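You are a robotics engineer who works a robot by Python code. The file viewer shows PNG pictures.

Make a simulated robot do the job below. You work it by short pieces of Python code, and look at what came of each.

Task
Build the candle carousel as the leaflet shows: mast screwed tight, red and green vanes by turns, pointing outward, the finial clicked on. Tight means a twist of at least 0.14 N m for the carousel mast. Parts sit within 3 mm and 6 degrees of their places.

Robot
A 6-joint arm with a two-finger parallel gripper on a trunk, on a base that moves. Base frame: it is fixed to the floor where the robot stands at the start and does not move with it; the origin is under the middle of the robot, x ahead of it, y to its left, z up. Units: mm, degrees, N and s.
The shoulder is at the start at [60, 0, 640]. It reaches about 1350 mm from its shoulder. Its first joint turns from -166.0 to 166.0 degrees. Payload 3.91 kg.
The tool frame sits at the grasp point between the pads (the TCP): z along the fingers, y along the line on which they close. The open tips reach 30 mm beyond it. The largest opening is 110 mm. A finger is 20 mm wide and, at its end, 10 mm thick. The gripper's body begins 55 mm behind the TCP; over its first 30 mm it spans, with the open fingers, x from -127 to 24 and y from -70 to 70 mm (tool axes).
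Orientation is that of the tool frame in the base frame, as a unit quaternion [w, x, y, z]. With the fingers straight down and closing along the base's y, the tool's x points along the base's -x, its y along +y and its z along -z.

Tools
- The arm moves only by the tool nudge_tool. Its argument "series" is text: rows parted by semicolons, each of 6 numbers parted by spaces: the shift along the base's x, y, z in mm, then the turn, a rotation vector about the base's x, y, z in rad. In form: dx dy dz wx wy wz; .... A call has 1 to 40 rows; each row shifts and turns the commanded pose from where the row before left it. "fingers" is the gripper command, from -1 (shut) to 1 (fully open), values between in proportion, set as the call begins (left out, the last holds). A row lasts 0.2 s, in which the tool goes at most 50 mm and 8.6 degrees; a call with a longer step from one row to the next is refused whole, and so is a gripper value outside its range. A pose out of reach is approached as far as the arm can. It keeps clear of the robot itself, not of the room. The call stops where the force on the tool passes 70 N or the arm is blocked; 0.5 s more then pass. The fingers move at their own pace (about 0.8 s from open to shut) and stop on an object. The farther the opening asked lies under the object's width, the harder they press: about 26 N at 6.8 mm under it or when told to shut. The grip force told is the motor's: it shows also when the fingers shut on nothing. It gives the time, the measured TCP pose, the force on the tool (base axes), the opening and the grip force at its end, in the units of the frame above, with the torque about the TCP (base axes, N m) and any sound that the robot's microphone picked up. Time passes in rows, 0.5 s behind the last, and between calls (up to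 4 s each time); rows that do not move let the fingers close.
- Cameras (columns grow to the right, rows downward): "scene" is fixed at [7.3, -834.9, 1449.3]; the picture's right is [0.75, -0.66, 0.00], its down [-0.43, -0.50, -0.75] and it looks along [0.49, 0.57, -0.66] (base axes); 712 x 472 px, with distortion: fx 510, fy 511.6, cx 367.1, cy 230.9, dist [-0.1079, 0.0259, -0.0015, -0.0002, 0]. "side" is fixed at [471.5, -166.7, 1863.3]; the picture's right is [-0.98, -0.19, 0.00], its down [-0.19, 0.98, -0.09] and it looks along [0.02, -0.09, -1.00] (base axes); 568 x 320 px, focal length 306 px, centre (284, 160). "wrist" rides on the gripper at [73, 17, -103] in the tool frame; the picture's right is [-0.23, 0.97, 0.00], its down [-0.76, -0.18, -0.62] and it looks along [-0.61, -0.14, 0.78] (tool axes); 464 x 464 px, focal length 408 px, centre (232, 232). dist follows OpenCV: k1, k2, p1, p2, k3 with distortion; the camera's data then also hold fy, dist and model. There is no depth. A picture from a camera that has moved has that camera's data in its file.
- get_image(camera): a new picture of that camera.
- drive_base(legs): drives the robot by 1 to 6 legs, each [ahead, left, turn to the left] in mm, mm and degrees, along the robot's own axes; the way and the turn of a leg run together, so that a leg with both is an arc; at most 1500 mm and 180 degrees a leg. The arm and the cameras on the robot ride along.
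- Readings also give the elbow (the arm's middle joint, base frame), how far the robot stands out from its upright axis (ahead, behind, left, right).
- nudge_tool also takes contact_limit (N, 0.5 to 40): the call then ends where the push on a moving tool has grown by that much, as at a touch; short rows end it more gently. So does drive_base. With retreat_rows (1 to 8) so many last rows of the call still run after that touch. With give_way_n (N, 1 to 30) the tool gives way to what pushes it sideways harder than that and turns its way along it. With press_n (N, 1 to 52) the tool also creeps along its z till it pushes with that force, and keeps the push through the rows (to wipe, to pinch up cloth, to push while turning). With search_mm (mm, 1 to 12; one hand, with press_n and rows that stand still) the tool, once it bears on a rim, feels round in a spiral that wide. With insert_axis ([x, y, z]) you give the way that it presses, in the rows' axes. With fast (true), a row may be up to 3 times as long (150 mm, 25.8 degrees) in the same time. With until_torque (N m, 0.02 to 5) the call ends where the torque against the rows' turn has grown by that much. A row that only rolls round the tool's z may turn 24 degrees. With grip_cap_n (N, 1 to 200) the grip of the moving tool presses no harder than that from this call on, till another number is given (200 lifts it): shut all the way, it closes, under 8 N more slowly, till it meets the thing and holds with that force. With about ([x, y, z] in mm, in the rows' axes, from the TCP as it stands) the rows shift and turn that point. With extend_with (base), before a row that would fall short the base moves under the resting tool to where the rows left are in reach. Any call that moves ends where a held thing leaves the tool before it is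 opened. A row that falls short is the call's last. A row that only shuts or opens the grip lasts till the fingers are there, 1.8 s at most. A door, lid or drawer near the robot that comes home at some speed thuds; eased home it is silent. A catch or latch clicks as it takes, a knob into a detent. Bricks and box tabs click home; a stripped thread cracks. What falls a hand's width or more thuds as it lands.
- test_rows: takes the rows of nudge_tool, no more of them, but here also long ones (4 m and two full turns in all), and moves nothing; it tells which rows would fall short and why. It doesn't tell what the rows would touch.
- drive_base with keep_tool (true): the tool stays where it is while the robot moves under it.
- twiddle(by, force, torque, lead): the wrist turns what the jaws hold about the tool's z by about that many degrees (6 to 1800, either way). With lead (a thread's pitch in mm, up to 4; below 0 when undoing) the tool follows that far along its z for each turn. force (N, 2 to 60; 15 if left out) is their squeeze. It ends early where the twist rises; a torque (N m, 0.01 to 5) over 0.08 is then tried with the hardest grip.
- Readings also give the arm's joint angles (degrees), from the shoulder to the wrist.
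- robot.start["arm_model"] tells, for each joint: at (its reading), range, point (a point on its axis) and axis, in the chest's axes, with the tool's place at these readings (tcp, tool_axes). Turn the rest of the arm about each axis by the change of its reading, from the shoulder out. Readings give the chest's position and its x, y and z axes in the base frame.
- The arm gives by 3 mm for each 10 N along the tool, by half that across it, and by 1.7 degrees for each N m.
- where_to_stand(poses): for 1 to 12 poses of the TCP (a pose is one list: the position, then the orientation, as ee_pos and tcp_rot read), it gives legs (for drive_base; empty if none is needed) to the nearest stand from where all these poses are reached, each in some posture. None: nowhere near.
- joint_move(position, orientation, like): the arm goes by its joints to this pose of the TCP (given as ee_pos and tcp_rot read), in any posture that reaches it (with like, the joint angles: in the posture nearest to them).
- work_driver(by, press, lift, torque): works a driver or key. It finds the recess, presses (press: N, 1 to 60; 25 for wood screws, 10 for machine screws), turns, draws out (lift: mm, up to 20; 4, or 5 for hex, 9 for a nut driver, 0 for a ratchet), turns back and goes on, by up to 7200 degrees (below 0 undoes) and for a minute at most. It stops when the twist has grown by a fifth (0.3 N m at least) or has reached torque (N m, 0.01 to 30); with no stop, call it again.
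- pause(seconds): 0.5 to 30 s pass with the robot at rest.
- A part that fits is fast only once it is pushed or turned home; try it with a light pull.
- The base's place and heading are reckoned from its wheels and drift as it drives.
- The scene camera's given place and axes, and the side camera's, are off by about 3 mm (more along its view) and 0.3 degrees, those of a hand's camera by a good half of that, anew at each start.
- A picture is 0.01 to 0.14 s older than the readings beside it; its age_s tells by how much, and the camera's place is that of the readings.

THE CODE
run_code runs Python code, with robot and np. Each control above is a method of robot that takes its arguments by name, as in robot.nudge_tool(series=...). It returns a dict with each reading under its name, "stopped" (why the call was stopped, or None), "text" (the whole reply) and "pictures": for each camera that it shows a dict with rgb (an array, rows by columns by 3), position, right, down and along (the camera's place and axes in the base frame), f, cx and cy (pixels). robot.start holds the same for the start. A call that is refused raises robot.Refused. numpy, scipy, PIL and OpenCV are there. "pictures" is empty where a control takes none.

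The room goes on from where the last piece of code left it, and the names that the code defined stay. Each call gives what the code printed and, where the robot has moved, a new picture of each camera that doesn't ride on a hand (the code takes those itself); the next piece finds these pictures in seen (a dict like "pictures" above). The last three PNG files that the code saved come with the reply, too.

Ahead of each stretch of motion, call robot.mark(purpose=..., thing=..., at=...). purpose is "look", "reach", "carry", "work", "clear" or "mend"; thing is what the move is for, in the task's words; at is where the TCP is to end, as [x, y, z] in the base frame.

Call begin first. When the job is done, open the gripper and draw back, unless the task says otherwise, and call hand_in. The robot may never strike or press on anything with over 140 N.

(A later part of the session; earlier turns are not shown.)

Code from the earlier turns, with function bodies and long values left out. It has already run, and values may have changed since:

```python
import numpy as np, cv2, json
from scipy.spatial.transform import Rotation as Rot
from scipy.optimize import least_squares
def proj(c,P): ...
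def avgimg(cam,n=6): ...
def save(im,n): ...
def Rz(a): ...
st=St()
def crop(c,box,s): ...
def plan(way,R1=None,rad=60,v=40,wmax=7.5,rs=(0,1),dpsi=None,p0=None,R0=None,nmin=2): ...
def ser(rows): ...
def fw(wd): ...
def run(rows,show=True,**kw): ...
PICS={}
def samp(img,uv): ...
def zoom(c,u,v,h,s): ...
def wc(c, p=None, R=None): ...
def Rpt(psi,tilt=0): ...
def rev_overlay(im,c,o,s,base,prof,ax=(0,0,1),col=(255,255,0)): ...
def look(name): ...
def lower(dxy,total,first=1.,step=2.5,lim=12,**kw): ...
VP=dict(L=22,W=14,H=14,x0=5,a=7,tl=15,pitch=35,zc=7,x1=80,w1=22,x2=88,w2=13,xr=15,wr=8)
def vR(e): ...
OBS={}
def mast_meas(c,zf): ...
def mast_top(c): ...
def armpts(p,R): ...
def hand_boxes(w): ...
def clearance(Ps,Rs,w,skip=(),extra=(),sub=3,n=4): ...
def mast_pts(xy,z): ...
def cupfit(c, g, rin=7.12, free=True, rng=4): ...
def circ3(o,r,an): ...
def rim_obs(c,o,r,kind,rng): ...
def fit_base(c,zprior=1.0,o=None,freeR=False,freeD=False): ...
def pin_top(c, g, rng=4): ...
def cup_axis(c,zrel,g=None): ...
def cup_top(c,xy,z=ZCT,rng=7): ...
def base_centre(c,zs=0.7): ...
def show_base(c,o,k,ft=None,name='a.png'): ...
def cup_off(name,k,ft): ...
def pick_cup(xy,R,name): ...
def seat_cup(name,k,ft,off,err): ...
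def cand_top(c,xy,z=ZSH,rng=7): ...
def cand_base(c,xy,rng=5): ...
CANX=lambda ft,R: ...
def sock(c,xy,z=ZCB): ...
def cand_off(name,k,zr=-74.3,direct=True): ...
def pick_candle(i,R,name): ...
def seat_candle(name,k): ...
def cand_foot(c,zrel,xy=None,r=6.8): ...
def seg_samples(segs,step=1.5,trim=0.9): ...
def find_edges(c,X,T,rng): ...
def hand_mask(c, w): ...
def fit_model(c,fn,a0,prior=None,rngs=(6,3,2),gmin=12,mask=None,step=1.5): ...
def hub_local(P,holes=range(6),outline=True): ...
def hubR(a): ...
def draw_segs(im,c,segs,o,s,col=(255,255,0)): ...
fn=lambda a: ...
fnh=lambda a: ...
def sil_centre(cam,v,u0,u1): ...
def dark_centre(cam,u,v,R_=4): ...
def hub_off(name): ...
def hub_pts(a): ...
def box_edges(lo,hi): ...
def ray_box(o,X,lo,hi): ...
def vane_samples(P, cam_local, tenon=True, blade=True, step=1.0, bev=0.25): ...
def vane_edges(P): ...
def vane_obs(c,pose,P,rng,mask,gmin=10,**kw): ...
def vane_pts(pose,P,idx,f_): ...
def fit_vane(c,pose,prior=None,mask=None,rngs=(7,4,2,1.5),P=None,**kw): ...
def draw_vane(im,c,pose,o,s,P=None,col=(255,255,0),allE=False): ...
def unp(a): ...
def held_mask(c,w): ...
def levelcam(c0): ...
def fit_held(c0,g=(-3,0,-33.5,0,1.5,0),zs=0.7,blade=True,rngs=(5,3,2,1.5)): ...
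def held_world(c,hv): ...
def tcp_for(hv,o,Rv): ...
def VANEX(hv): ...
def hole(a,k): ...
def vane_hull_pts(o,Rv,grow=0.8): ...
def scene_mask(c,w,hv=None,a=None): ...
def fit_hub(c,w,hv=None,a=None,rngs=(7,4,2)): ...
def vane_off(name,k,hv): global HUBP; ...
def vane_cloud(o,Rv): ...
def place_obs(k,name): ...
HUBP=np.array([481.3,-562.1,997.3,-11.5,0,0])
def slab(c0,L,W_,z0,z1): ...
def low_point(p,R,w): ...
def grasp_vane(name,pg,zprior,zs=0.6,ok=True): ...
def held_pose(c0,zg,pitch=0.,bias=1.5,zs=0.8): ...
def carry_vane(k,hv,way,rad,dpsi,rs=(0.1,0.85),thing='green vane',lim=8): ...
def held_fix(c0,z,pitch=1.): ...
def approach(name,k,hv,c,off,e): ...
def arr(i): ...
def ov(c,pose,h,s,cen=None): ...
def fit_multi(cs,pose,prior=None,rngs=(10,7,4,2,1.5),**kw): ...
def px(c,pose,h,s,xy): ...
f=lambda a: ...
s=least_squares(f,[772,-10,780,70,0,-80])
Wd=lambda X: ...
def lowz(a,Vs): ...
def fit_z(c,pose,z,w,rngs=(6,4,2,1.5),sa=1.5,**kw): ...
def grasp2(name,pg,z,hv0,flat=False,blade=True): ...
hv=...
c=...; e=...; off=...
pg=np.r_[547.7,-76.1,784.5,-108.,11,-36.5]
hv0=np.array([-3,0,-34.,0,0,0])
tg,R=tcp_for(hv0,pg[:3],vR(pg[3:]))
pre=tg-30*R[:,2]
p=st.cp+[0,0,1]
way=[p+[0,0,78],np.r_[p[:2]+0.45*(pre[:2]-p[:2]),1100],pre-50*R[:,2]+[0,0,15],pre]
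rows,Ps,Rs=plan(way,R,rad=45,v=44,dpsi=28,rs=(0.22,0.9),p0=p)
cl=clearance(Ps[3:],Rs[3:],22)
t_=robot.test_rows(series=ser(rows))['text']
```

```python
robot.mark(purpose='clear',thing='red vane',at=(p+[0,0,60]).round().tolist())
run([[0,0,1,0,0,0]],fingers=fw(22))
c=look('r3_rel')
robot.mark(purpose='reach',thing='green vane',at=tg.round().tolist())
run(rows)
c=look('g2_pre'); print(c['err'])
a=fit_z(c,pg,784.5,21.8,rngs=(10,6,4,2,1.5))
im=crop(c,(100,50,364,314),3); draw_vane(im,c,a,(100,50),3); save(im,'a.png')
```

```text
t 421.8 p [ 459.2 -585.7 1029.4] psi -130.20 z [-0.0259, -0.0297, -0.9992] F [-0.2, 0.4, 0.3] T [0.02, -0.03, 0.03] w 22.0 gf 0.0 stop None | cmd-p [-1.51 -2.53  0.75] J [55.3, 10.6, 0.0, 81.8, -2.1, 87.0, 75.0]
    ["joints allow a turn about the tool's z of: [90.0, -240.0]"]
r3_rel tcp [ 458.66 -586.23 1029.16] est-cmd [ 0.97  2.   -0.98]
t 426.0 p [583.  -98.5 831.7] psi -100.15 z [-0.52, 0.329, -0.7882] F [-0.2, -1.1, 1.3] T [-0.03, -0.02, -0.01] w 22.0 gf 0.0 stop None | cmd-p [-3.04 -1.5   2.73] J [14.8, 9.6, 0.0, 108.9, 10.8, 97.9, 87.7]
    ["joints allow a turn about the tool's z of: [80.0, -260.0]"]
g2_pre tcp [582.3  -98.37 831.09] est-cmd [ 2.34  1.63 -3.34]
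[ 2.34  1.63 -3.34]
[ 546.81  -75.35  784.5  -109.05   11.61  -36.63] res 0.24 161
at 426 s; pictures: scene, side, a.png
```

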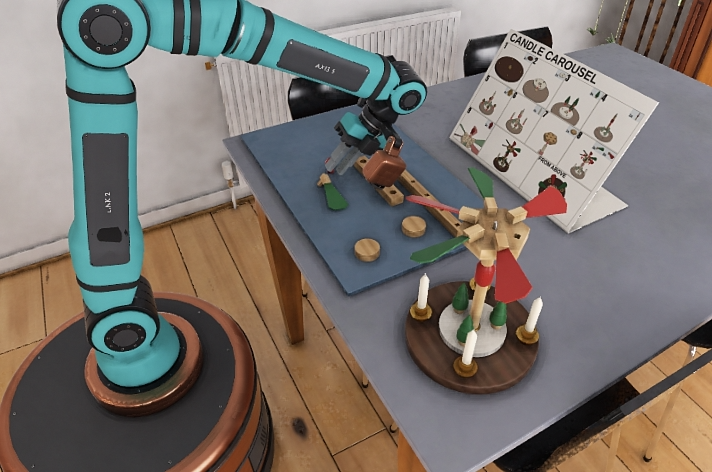

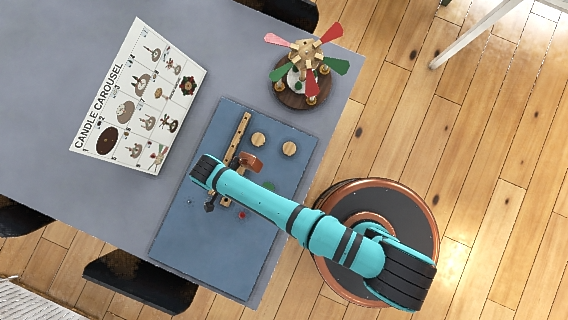

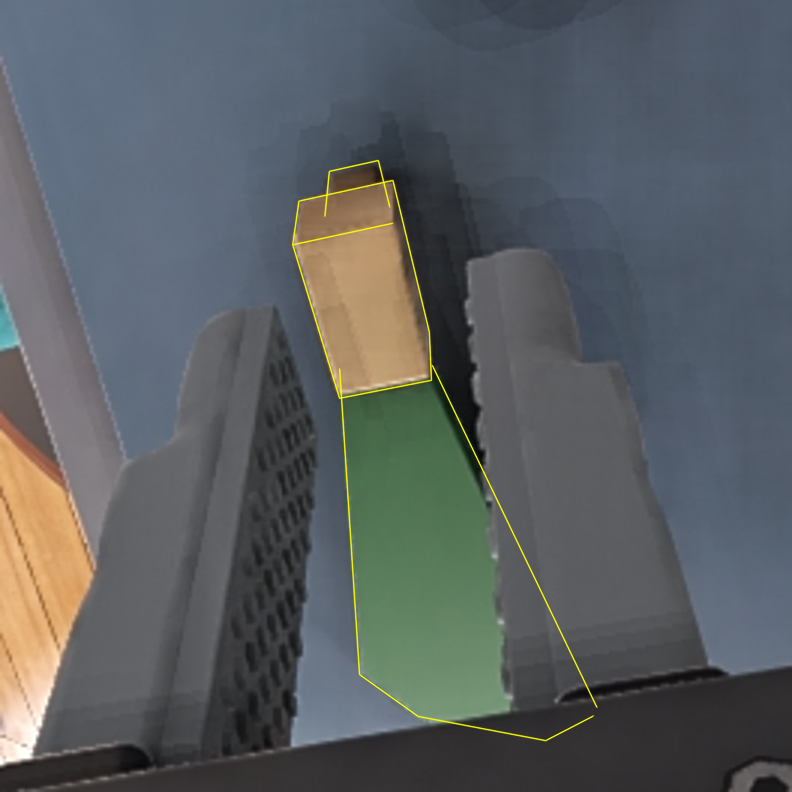

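```python
rel=grasp2('g2',a,784.5,hv0)
if rel is not None:
    held_pose(PICS['g2_g'],rel[2]); hv=held_fix(PICS['g2_g'],rel[2],0.)
```

```text
[ 546.75  -75.35  784.5  -109.03   11.65  -36.84] res 0.24 161
low (np.float64(772.6767025666896), 4)
t 428.1 p [562.6 -89.4 810.9] psi -100.87 z [-0.5133, 0.3431, -0.7867] F [0.5, 0.0, 0.1] T [-0.03, 0.02, 0.01] w 22.0 gf 0.0 stop None | cmd-p [-0.26 -1.22  0.98] J [14.7, 8.6, 0.0, 112.7, 11.8, 95.0, 87.8]
    ["joints allow a turn about the tool's z of: [80.0, -260.0]"]
g2_at tcp [563.29 -89.26 810.47] est-cmd [ 0.95  1.36 -1.41]
[ 547.56  -75.9   784.5  -107.85    9.75  -37.13] res 0.21 120
vane in hand frame [ -2.24   0.66 -33.09] [ 0.07 -1.98 -0.69]
t 428.6 p [562.7 -89.4 810.9] psi -100.85 z [-0.5155, 0.3431, -0.7852] F [-0.7, -0.4, 0.9] T [0.0, 0.01, 0.0] w 13.2 gf 25.9 stop None | cmd-p [-0.36 -1.22  0.98] J [14.7, 8.6, 0.0, 112.6, 11.7, 95.1, 87.8]
    ['mean force: [0.1, -0.21, 0.23]', "joints allow a turn about the tool's z of: [80.0, -260.0]"]
g2_g tcp [563.42 -89.25 810.45] est-cmd [ 1.07  1.36 -1.42]
by pick [ -2.21   0.61 -33.14]
free z -33.93 used [ -1.4   -0.29 -35.34   0.05  -1.91  -0.  ] 0.27 87
[ -2.46  -0.26 -33.14   0.07  -2.24   1.1 ] 0.3 84
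at 429 s; pictures: scene, side, a.png, b.png
```

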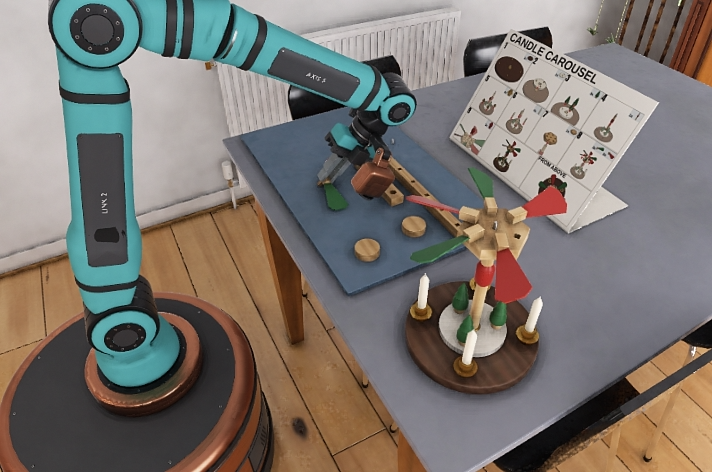

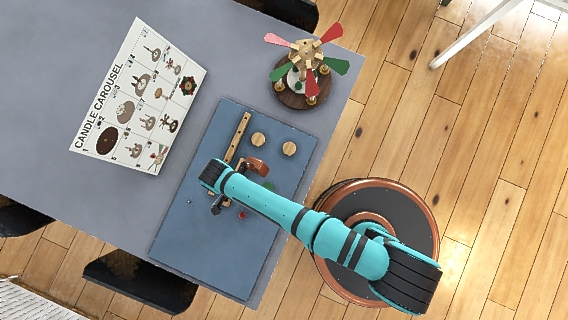

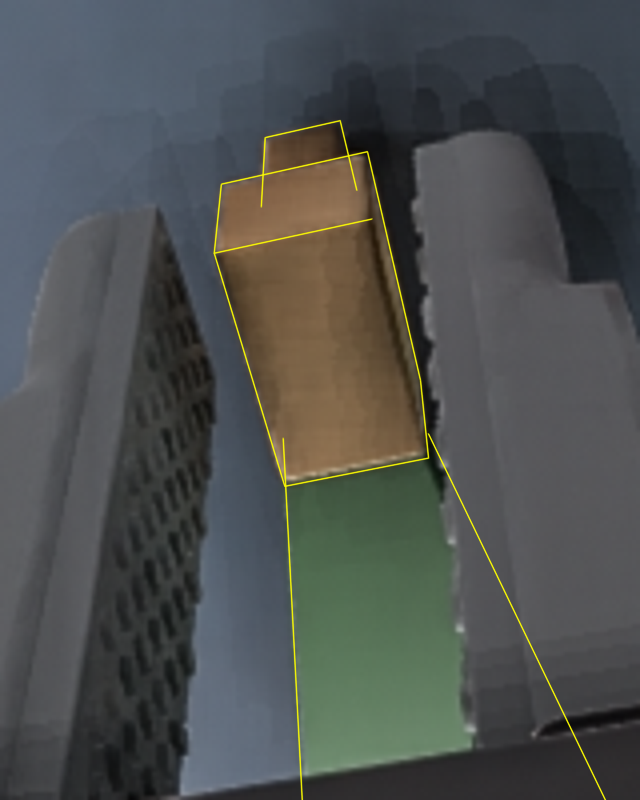

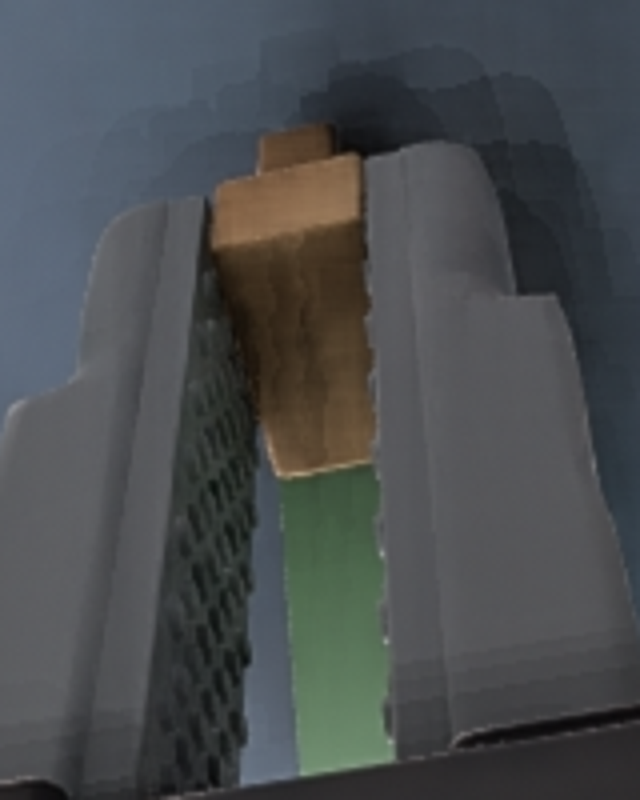

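```python
OBS.pop('g2',None); hv[2]=-33.6
ok=carry_vane(5,hv,lambda p,tg:[p+[5,0,110],np.r_[p[:2]+0.38*(tg[:2]-p[:2]),1108],tg+[0,0,47]],rad=40,dpsi=30,rs=(0.08,0.6))
if ok:
    c=look('g2_h'); held_pose(PICS['g2_h'],-33.6,-2); hv=held_fix(PICS['g2_h'],-33.6,hv[4])
    c,off,e=vane_off('g2_o',5,hv); print(c['err'])
```

```text
22 [('hub', (12.6, 11, 20)), ('v0', (15.9, 11, 20)), ('v4', (17.0, 11, 20)), ('mast', (24.7, 11, 20))]
every row is in reach
t 433.9 p [ 496.5 -595.7 1059.5] psi -71.77 z [-0.0098, 0.0342, -0.9994] F [-0.5, 0.0, 0.3] T [-0.01, 0.03, 0.01] w 13.1 gf 26.0 stop None | cmd-p [-3.56  0.7  -0.29] J [54.1, 14.7, 0.0, 73.3, 0.7, 93.8, 17.7]
    ["joints allow a turn about the tool's z of: [150.0, -190.0]"]
g2_h tcp [ 496.25 -596.31 1058.72] est-cmd [ 3.32 -1.31 -0.49]
free z -33.91 used [ -1.5   -0.11 -35.14  -0.04  -1.82  -0.25] 0.28 88
[ -2.28   0.16 -33.6   -0.04  -1.94  -0.33] 0.28 87
g2_o tcp [ 496.25 -596.31 1058.72] est-cmd [ 3.32 -1.31 -0.49]
hub [ 481.85 -561.96  997.85  -11.37    0.56   -0.32] 0.22 63 
  off [ -3.35   0.85 -11.89] rad/tan [-1.88 -2.9 ] vane yaw,pitch,roll rel [-0.38 -0.32 -0.42]
[ 3.32 -1.31 -0.49]
at 434 s; pictures: scene, side, a.png
```

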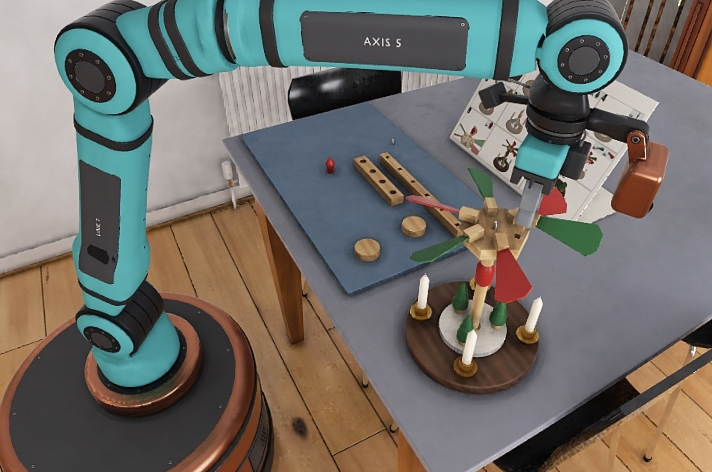

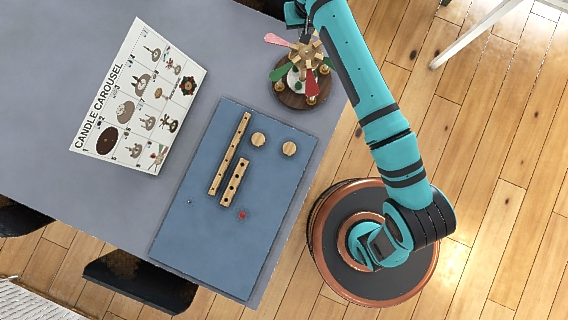

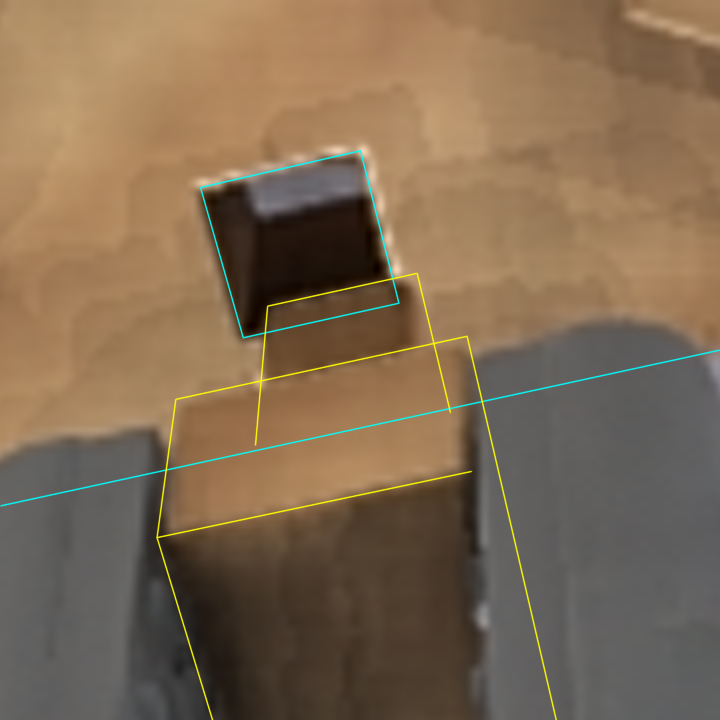

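```python
hv=held_fix(PICS['g2_h'],-33.9,hv[4]); c,off,e=vane_off('g2_o',5,hv)
c,off,e=approach('g2_o2',5,hv,c,off,e)
if np.abs((off@Rz(HUBP[3]+300))[:2]).max()>=0.8 and off[2]<-2.2:
    run([np.r_[off[:2]*.95+0.15*c['err'][:2],min(0,off[2]+2.3),0,0,0]])
    c,off,e=vane_off('g2_o3',5,hv); print(c['err'])
if np.abs((off@Rz(HUBP[3]+300))[:2]).max()<0.8:
    r=lower(off[:2]*.85+0.1*c['err'][:2], -off[2]+15.7+2.3, first=.3, step=2., lim=6)
    c,off,e=vane_off('g2_in',5,hv); print(c['err'],'block above hub',-off[2]+VP['tl'])
```

```text
[ -2.13   0.1  -33.9   -0.04  -1.91  -0.29] 0.26 88
g2_o tcp [ 496.25 -596.31 1058.72] est-cmd [ 3.32 -1.31 -0.49]
hub [ 481.86 -561.98  997.85  -11.38    0.62   -0.31] 0.21 63 
  off [ -3.34   0.98 -11.61] rad/tan [-2.   -2.85] vane yaw,pitch,roll rel [-0.37 -0.34 -0.43]
t 434.9 p [ 493.5 -592.9 1050.5] psi -71.36 z [-0.0115, 0.0354, -0.9993] F [-0.4, 0.6, -1.2] T [0.0, 0.0, 0.02] w 13.1 gf 26.3 stop None | cmd-p [-2.56 -1.64  0.1 ] J [54.1, 14.3, 0.0, 74.8, 0.7, 92.8, 17.2]
    ["joints allow a turn about the tool's z of: [150.0, -190.0]"]
g2_o2 tcp [ 493.55 -593.29 1050.6 ] est-cmd [2.61 1.25 0.  ]
hub [ 481.65 -561.9   997.4   -11.47    0.21    0.02] 0.22 52 
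  off [-0.79 -2.06 -3.8 ] rad/tan [ 1.71 -1.4 ] vane yaw,pitch,roll rel [ 0.19  0.07 -0.05]
[2.61 1.25 0.  ]
t 435.5 p [ 492.8 -594.4 1048.5] psi -71.36 z [-0.0115, 0.0354, -0.9993] F [0.0, -0.2, 0.9] T [0.05, 0.01, 0.01] w 13.1 gf 26.1 stop None | cmd-p [-2.21 -1.91  0.6 ] J [54.2, 14.3, 0.0, 74.9, 0.7, 92.7, 17.1]
    ["joints allow a turn about the tool's z of: [150.0, -190.0]"]
g2_o3 tcp [ 492.96 -594.18 1048.39] est-cmd [ 2.37  2.13 -0.71]
hub [ 481.22 -561.65  996.49  -11.51    0.24    0.  ] 0.2 52 
  off [-0.62 -0.95 -2.51] rad/tan [ 0.7  -0.89] vane yaw,pitch,roll rel [ 0.19  0.06 -0.1 ]
[ 2.37  2.13 -0.71]
at 435 s; pictures: scene, side, a.png
```

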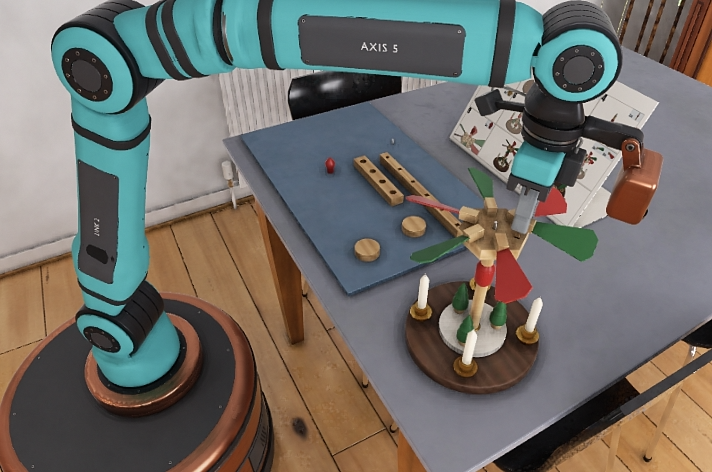

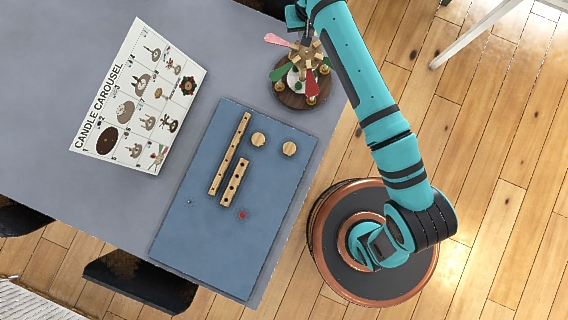

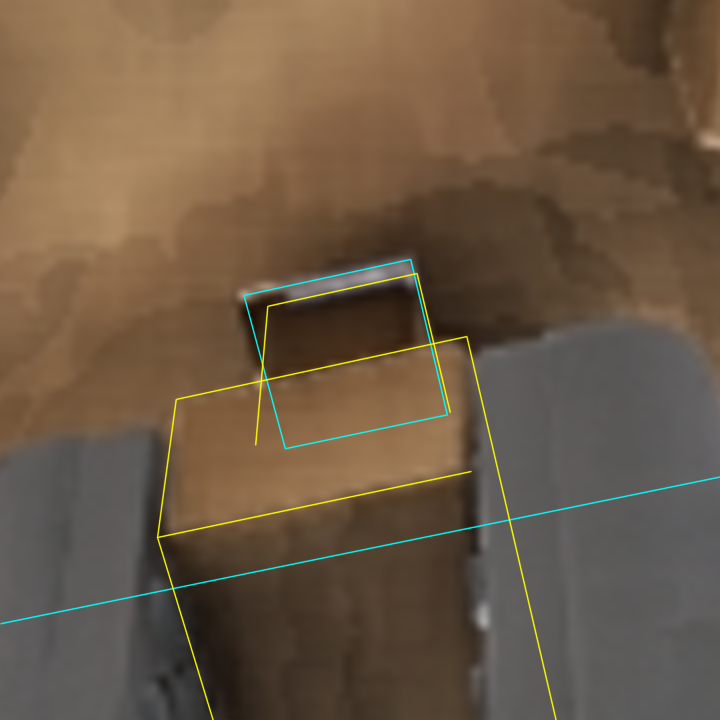

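```python
r=lower(off[:2]*.8, -off[2]+15.7+2.0, first=.2, step=2., lim=6)
c,off,e=vane_off('g2_in',5,hv); print(c['err'],'block above hub',-off[2]+VP['tl'])
```

```text
t 438.0 p [ 491.4 -595.8 1031.7] psi -71.36 z [-0.0115, 0.0354, -0.9993] F [0.3, -0.8, 5.4] T [0.07, 0.03, 0.03] w 13.1 gf 25.9 stop None | cmd-p [-1.31 -1.26 -2.8 ] J [54.3, 14.2, 0.0, 76.7, 0.7, 90.9, 17.0]
    ["joints allow a turn about the tool's z of: [150.0, -190.0]"]
g2_in tcp [ 491.37 -595.05 1031.83] est-cmd [1.28 2.01 2.93]
hub [ 481.68 -561.67  996.45  -13.98    0.2     2.  ] 0.13 48 
  off [ 0.05 -0.52 13.74] rad/tan [ 0.51 -0.09] vane yaw,pitch,roll rel [ 2.69 -0.52  1.87]
[1.28 2.01 2.93] block above hub 1.9938223507953907
at 438 s; pictures: scene, side, a.png
```

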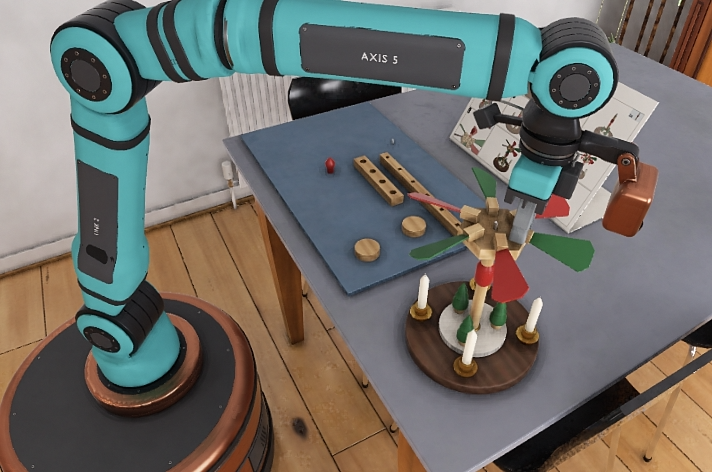

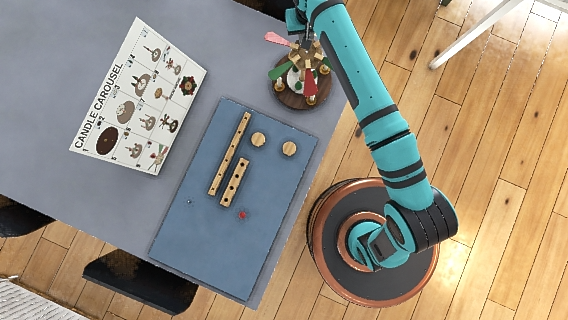

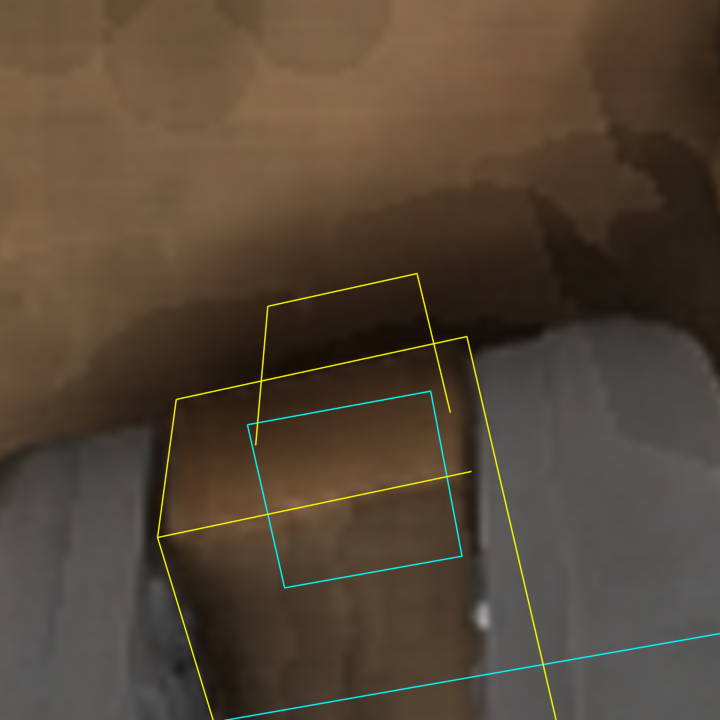

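```python
robot.mark(purpose='clear',thing='green vane',at=(st.cp+[0,0,60]).round().tolist())
run([[0,0,2,0,0,0]],fingers=fw(22))
c=look('g2_rel')
o,Rv=held_world(wc(PICS['g2_in']),hv); 
a,info=fit_hub(c,22,hv); print(a,info)
im=crop(c,(60,0,404,344),2.6 if 0 else 3); draw_segs(im,c,fnh(a),np.array([60,0]),3,col=(0,255,255))
for k in range(6):
    draw_vane(im,c,np.r_[hole(a,k),Rot.from_matrix(hubR(a)@Rz(60*k)).as_euler('ZYX',degrees=True)],(60,0),3)
save(im,'a.png'); save(crop(c,(60,0,404,344),3),'b.png')
```

```text
t 438.8 p [ 491.5 -596.6 1031.7] psi -71.36 z [-0.012, 0.0382, -0.9992] F [0.7, -0.1, 0.2] T [0.02, -0.02, 0.0] w 21.9 gf 0.1 stop None | cmd-p [-1.41 -0.46 -0.8 ] J [54.3, 14.3, 0.0, 76.7, 0.7, 91.0, 16.9]
    ["joints allow a turn about the tool's z of: [150.0, -190.0]"]
g2_rel tcp [ 491.82 -596.52 1031.2 ] est-cmd [1.73 0.54 0.3 ]
[ 480.98 -562.26  997.09  -13.52    0.12    0.15] {'res': 0.17, 'n': 43, 'sd': array([0.14, 0.09, 0.18, 0.18, 0.36, 0.46])}
at 439 s; pictures: scene, side, a.png, b.png
```

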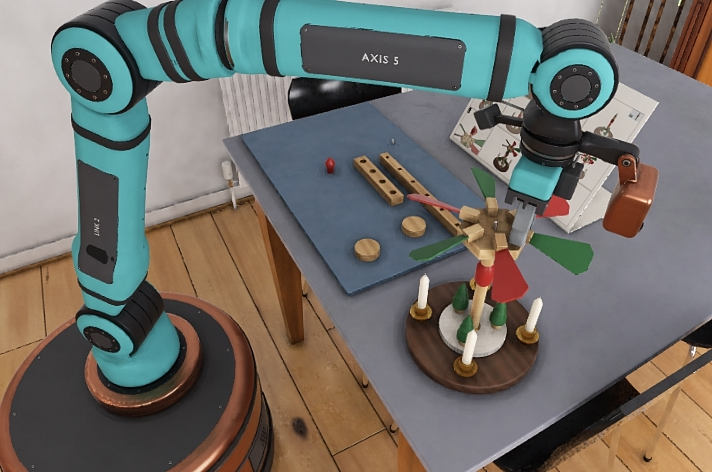

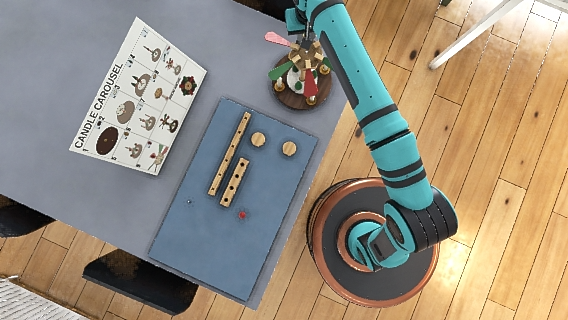

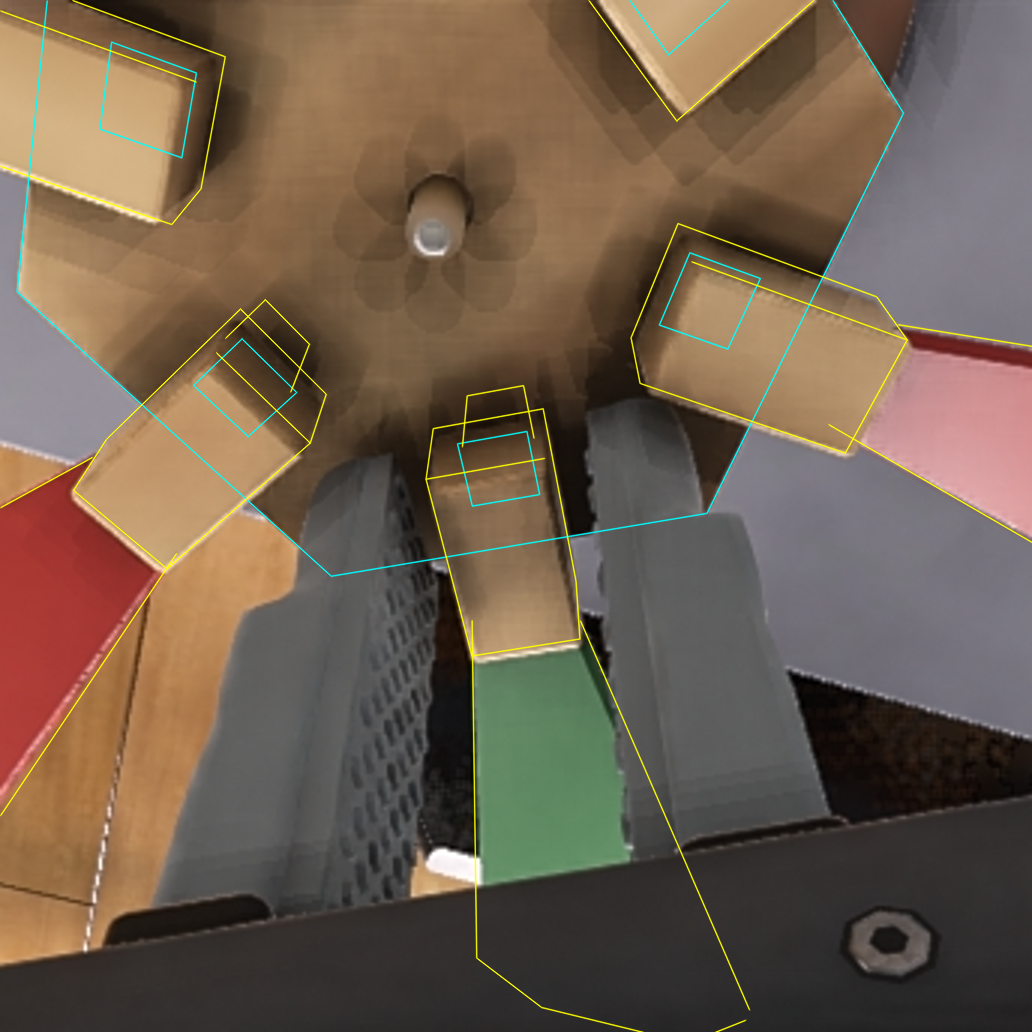

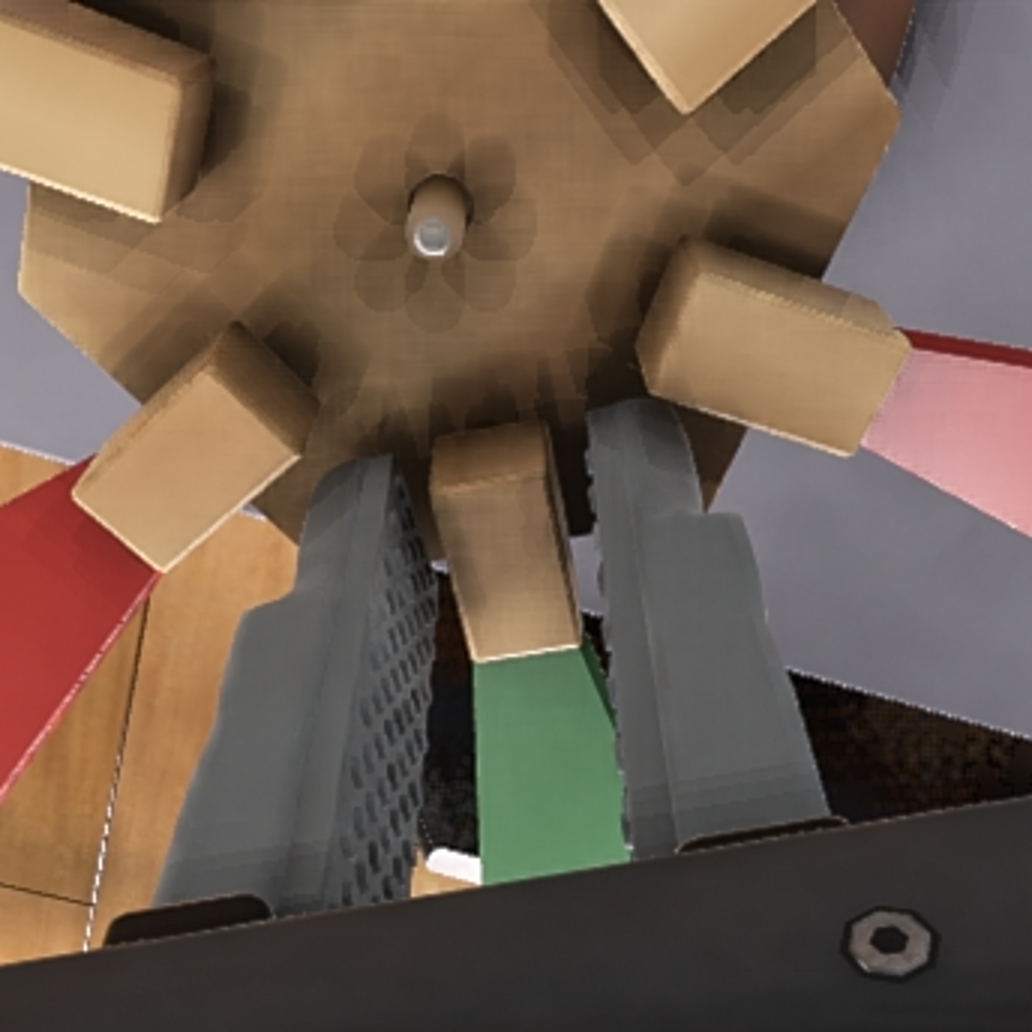

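```python
HUBP=a.copy(); HUBP[4:]=0; place_obs(5,'g2')
for k in (4,5,0):
    p0=np.r_[hole(a,k),Rot.from_matrix(hubR(a)@Rz(60*k)).as_euler('ZYX',degrees=True)]; h=hole(a,k)
    b,info=fit_vane(c,p0,prior=lambda b:(b[:2]-h[:2])/0.4*0.3,mask=hand_mask(c,22),tenon=False,rngs=(5,3,2,1.5))
    print(k,(b[:3]-h)@Rz(a[3]+60*k),b[3:]-p0[3:],info['res'],info['n'])
FP=np.array([594,-41,790.])
ims=[]
for n,c0 in PICS.items():
    cc=wc(c0); d=(FP-cc['position'])@cc['along']; u,v=proj(cc,FP)[0]
    if d>0 and 10<u<455 and 10<v<300 and d<420: print(n,round(d),round(u),round(v)); ims.append(zoom(cc,u,v,50,4))
save(np.hstack(ims[:4]),'a.png')
```

```text
4 [ 1.97  0.68 -1.32] [-1.49  2.35  0.2 ] 0.45 155
5 [0.59 0.26 0.9 ] [0.01 0.89 0.93] 0.24 109
0 [ 0.67 -0.7  -0.12] [ 0.57  2.07 -0.22] 0.32 174
disc_pre 239 91 184
disc_at 173 33 270
disc_touch 169 23 274
tree1_pre 160 347 125
tree1_at 142 369 178
tree1_g 142 370 182
cup2_pre 218 378 271
cup1_pre 226 270 263
cup1_at 206 272 300
at 439 s; pictures: a.png
```

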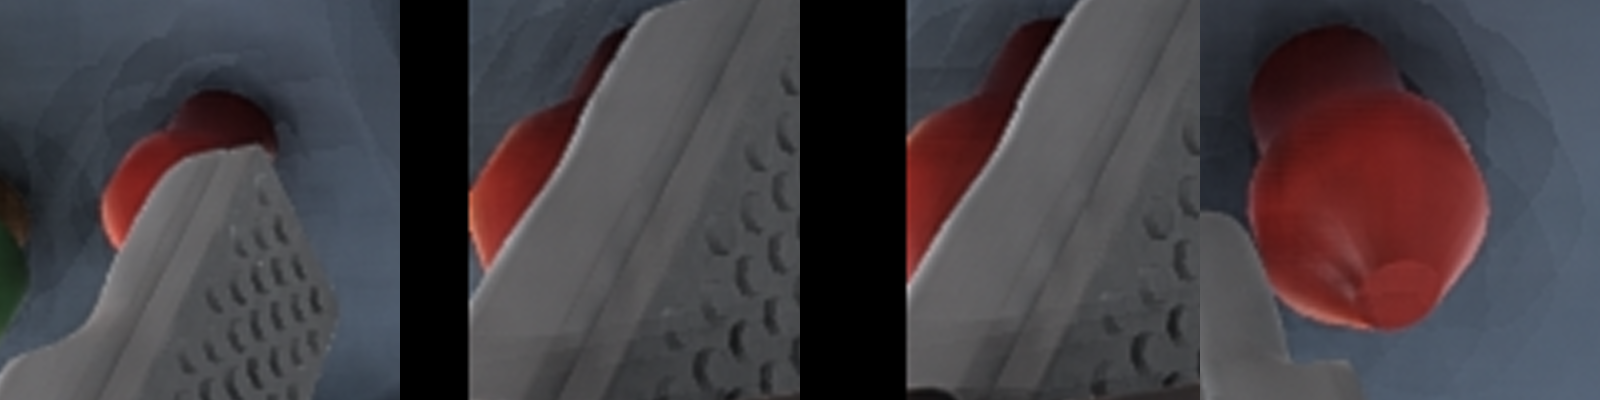

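```python
save(np.hstack(ims[3:9]),'a.png')
Ssc=avgimg('scene',10)
u,v=proj(Ssc,FP)[0]; im1=zoom(Ssc,u,v,18,16)
save(np.hstack([im1,zoom(Ssc,590,160,36,8)]),'b.png')
cm=wc(PICS['mast_pre']); 
L9=np.array([860,-420,830.])
print([ (n,np.round(proj(wc(c0),L9)[0]).tolist()) for n,c0 in PICS.items() if (L9-wc(c0)['position'])@wc(c0)['along']>50 and (proj(wc(c0),L9)[0]>0).all() and (proj(wc(c0),L9)[0]<[464,330]).all()])
```

```text
[('start', [193.0, 312.0])]
at 439 s; pictures: b.png
```

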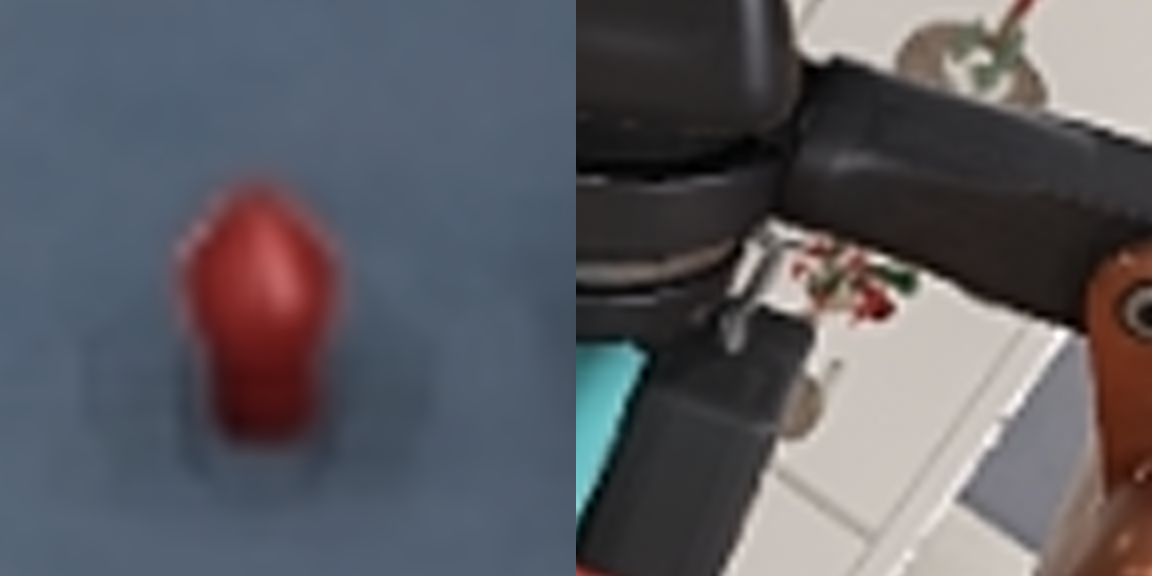

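```python
names=['tree1_pre','tree1_at','tree1_g','cup1_pre']
ims=[]
for n in names:
    cc=wc(PICS[n]); u,v=proj(cc,FP)[0]; im=zoom(cc,u,v,50,5); 
    ims.append(im)
save(np.vstack([np.hstack(ims[:2]),np.hstack(ims[2:])]),'c.png')
```

```text
at 439 s; pictures: c.png
```

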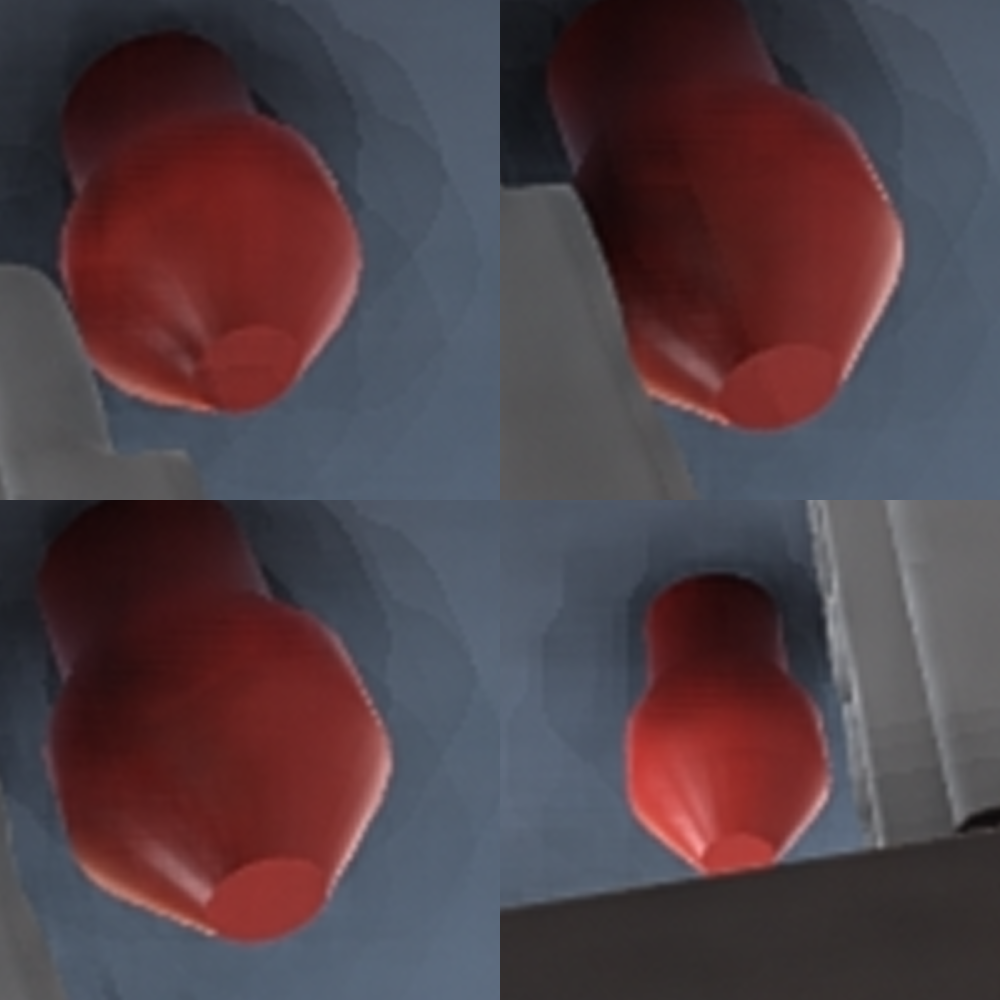

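```python
def redness(c):
    r=c['rgb'].astype(float); return (r[...,0]-0.5*(r[...,1]+r[...,2]))/(r.sum(2)+30)
def outline(c,P,h=55,w=None,thr=0.03):
    from scipy import ndimage as ni
    u,v=proj(c,P)[0]; m=redness(c); s=4
    M=np.array([[s,0,-(u-h)*s],[0,s,-(v-h)*s]],float); z=cv2.warpAffine(m.astype(np.float32),M,(2*h*s,2*h*s),flags=cv2.INTER_LINEAR)
    lab,n=ni.label(z>thr); b=ni.binary_fill_holes(lab==lab[h*s,h*s])
    ct=max(cv2.findContours(b.astype(np.uint8),cv2.RETR_EXTERNAL,cv2.CHAIN_APPROX_NONE)[0],key=len)[:,0].astype(float)[::4]
    k=(ct>2).all(1)&(ct<2*h*s-3).all(1); e=ct[k]/s+[u-h,v-h]; k=(e>2).all(1)&(e<461).all(1); e=e[k]
    if w is not None: e=e[hand_mask(c,w)[e[:,1].round().astype(int),e[:,0].round().astype(int)]==0]
    return e
from scipy.spatial import ConvexHull
AN=np.radians(np.arange(0,360,7.5))
def sil_dist(c,base,ax,prof,e):
    ax=np.array(ax,float); ax/=np.linalg.norm(ax); e1=np.cross(ax,[0,1,0.]); e1/=np.linalg.norm(e1); e2=np.cross(ax,e1); U=np.outer(np.cos(AN),e1)+np.outer(np.sin(AN),e2)
    rings=[proj(c,np.array(base)+z*ax+r*U) for z,r in prof]; d=[]
    for a_,b_ in zip(rings[:-1],rings[1:]):
        eq=ConvexHull(np.vstack([a_,b_])).equations; d.append((e@eq[:,:2].T+eq[:,2]).max(1))
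    return np.min(d,0)
views=[]
for n in ['tree1_pre','tree1_at','tree1_g','cup1_pre','cup2_pre']:
    cc=wc(PICS[n]); e=outline(cc,FP+[0,0,3],60,thr=0.05)
    # keep only outline points that border on the blue tray
    cen=proj(cc,FP+[0,0,3])[0]; o_=e+3*(e-cen)/np.linalg.norm(e-cen,axis=1,keepdims=True); col=samp(cc['rgb'],o_[:,None])[:,0]
    e=e[(col[:,2]-col[:,0])/(col.sum(1)+1)>0.06]; print(n,len(e))
    if len(e)>30: views.append((cc,e))
def prof_of(q): return [(0,q[0]),(q[1],q[0]),(q[2],q[3]),(q[4],q[5]),(q[6],q[7])]
def f(q):
    r_=[sil_dist(cc,[q[8]+q[10+2*i],q[9]+q[11+2*i],769.7],(0,0,1),prof_of(q),e) for i,(cc,e) in enumerate(views)]
    return np.r_[np.concatenate(r_),q[10:]*2]
q0=np.r_[7.7,14,20,10,27,11,38,3.7,594,-41,np.zeros(2*len(views))]
s=least_squares(f,q0,loss='soft_l1',f_scale=0.4); print(s.x,np.median(abs(s.fun))); FPROF=prof_of(s.x); FB=np.r_[s.x[8:10],769.7]
ims=[]
for i,(cc,e) in enumerate(views[:4]):
    u,v=proj(cc,FP)[0]; im=zoom(cc,u,v,55,4); rev_overlay(im,cc,np.array([u-55,v-55]),4,FB+np.r_[s.x[10+2*i:12+2*i],0],FPROF); ims.append(im)
save(np.vstack([np.hstack(ims[:2]),np.hstack(ims[2:])]),'d.png')
```

```text
tree1_pre 165
tree1_at 143
tree1_g 213
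cup1_pre 117
Traceback (most recent call last):
  File "code150", line 24, in <module>
    cen=proj(cc,FP+[0,0,3])[0]; o_=e+3*(e-cen)/np.linalg.norm(e-cen,axis=1,keepdims=True); col=samp(cc['rgb'],o_[:,None])[:,0]
                                                                                               ~~~~^^^^^^^^^^^^^^^^^^^^^^
  File "code8", line 7, in samp
    return cv2.remap(img.astype(np.float32),uv[...,0].reshape(1,-1),uv[...,1].reshape(1,-1),cv2.INTER_LINEAR).reshape(uv.shape[:-1]+((3,) if img.ndim==3 else ()))
           ~~~~~~~~~^^^^^^^^^^^^^^^^^^^^^^^^^^^^^^^^^^^^^^^^^^^^^^^^^^^^^^^^^^^^^^^^^^^^^^^^^^^^^^^^^^^^^^^^^
cv2.error: OpenCV(4.12.0) /io/opencv/modules/imgproc/src/imgwarp.cpp:1703: error: (-215:Assertion failed) !_map1.empty() in function 'remap'
at 439 s; pictures: none, as the robot has not moved
```

```python
def prof_of(q): return [(0,q[0]),(q[1],q[0]),(q[2],q[3]),(q[4],q[5]),(q[6],q[7])]
def f(q):
    r_=[sil_dist(cc,[q[8]+q[10+2*i],q[9]+q[11+2*i],769.7],(0,0,1),prof_of(q),e) for i,(cc,e) in enumerate(views)]
    return np.r_[np.concatenate(r_),q[10:]*2]
q0=np.r_[7.7,14,20,10,27,11,38,3.7,594,-41,np.zeros(2*len(views))]
s=least_squares(f,q0,loss='soft_l1',f_scale=0.4); print(s.x,np.median(abs(s.fun))); FPROF=prof_of(s.x); FB=np.r_[s.x[8:10],769.7]
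ims=[]
for i,(cc,e) in enumerate(views[:4]):
    u,v=proj(cc,FP)[0]; im=zoom(cc,u,v,55,4); rev_overlay(im,cc,np.array([u-55,v-55]),4,FB+np.r_[s.x[10+2*i:12+2*i],0],FPROF); ims.append(im)
save(np.vstack([np.hstack(ims[:2]),np.hstack(ims[2:])]),'d.png')
```

```text
[  7.88  12.11  17.26  10.78  25.31  10.92  35.07   4.14 592.31 -43.84
   0.1   -0.75  -0.73   0.92  -0.07   0.12   0.36  -0.12] 0.2247592305702426
at 439 s; pictures: d.png
```

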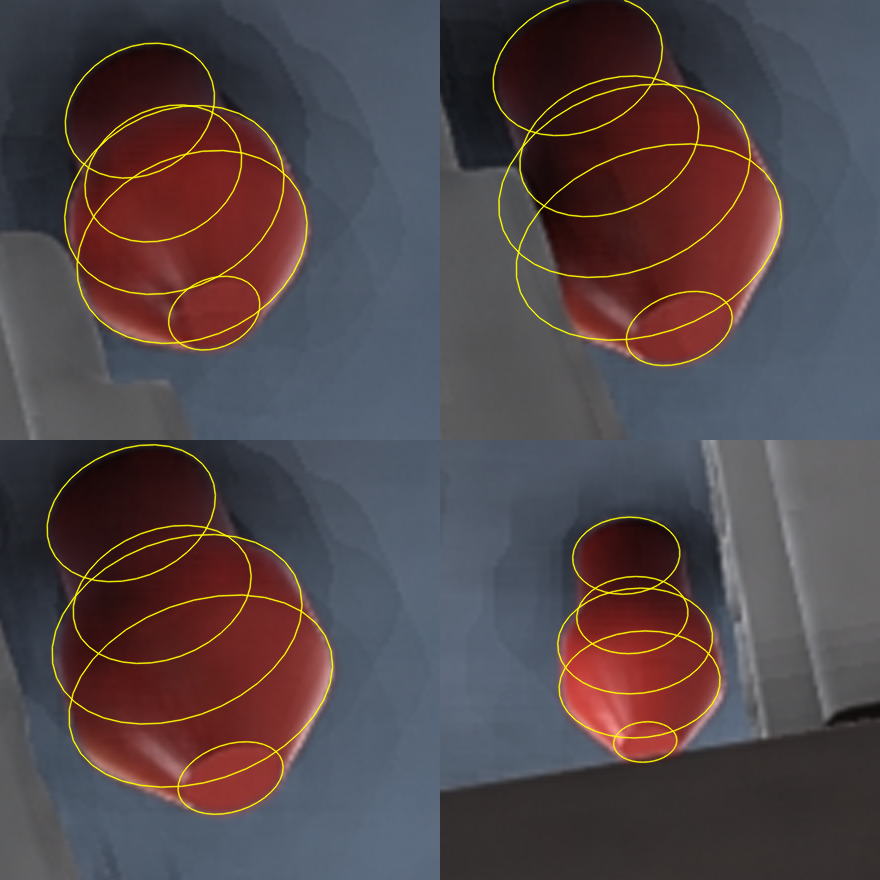

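```python
R=Rpt(-72,0); tg=FB+[0,0,45.5]; pre=tg+[0,0,38]
p=st.cp.copy()
way=[p+[0,0,78],np.r_[p[:2]+0.52*(pre[:2]-p[:2]),1100],pre+[0,0,80],pre]
rows,Ps,Rs=plan(way,R,rad=45,v=44,dpsi=0,rs=(0.22,0.9),p0=p)
cl=clearance(Ps[3:],Rs[3:],22); print(len(rows),cl,clearance([tg],[R],34,skip=['finial'])); t_=robot.test_rows(series=ser(rows))['text']; print(t_); print(Ps[:5])
if cl[0][1][0]>10 and t_.startswith('every row'):
    robot.mark(purpose='reach',thing='finial',at=tg.round().tolist())
    run(rows)
    c=look('fin_pre'); print(c['err'])
    im=crop(c,(100,50,364,314),3); rev_overlay(im,c,np.array([100,50]),3,FB,FPROF); save(im,'a.png')
```

```text
20 [('finial', (14.3, 4, 17)), ('crack', (50.8, 4, 17)), ('v1', (58.9, 4, 3)), ('v0', (62.1, 4, 0))] [('crack', (31.3, 4, 0)), ('vrack', (80.1, 1, 0)), ('stand', (143.8, 1, 0)), ('mastpin', (152.4, 0, 0))]
every row is in reach
[[ 490.09 -597.06 1030.9 ]
 [ 490.09 -597.06 1041.74]
 [ 490.15 -596.75 1070.96]
 [ 493.72 -577.42 1103.26]
 [ 501.17 -537.12 1107.04]]
t 443.8 p [594.5 -42.9 851.5] psi -72.34 z [-0.0007, -0.0044, -1.0] F [-0.7, 0.4, 0.7] T [-0.02, 0.04, 0.01] w 21.9 gf 0.0 stop None | cmd-p [-2.19 -0.94  1.7 ] J [4.5, -3.2, 0.0, 116.7, -0.2, 66.4, 67.8]
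    ["joints allow a turn about the tool's z of: [100.0, -240.0]"]
fin_pre tcp [594.18 -42.29 851.36] est-cmd [ 1.87  1.55 -1.84]
[ 1.87  1.55 -1.84]
at 444 s; pictures: scene, side, a.png
```

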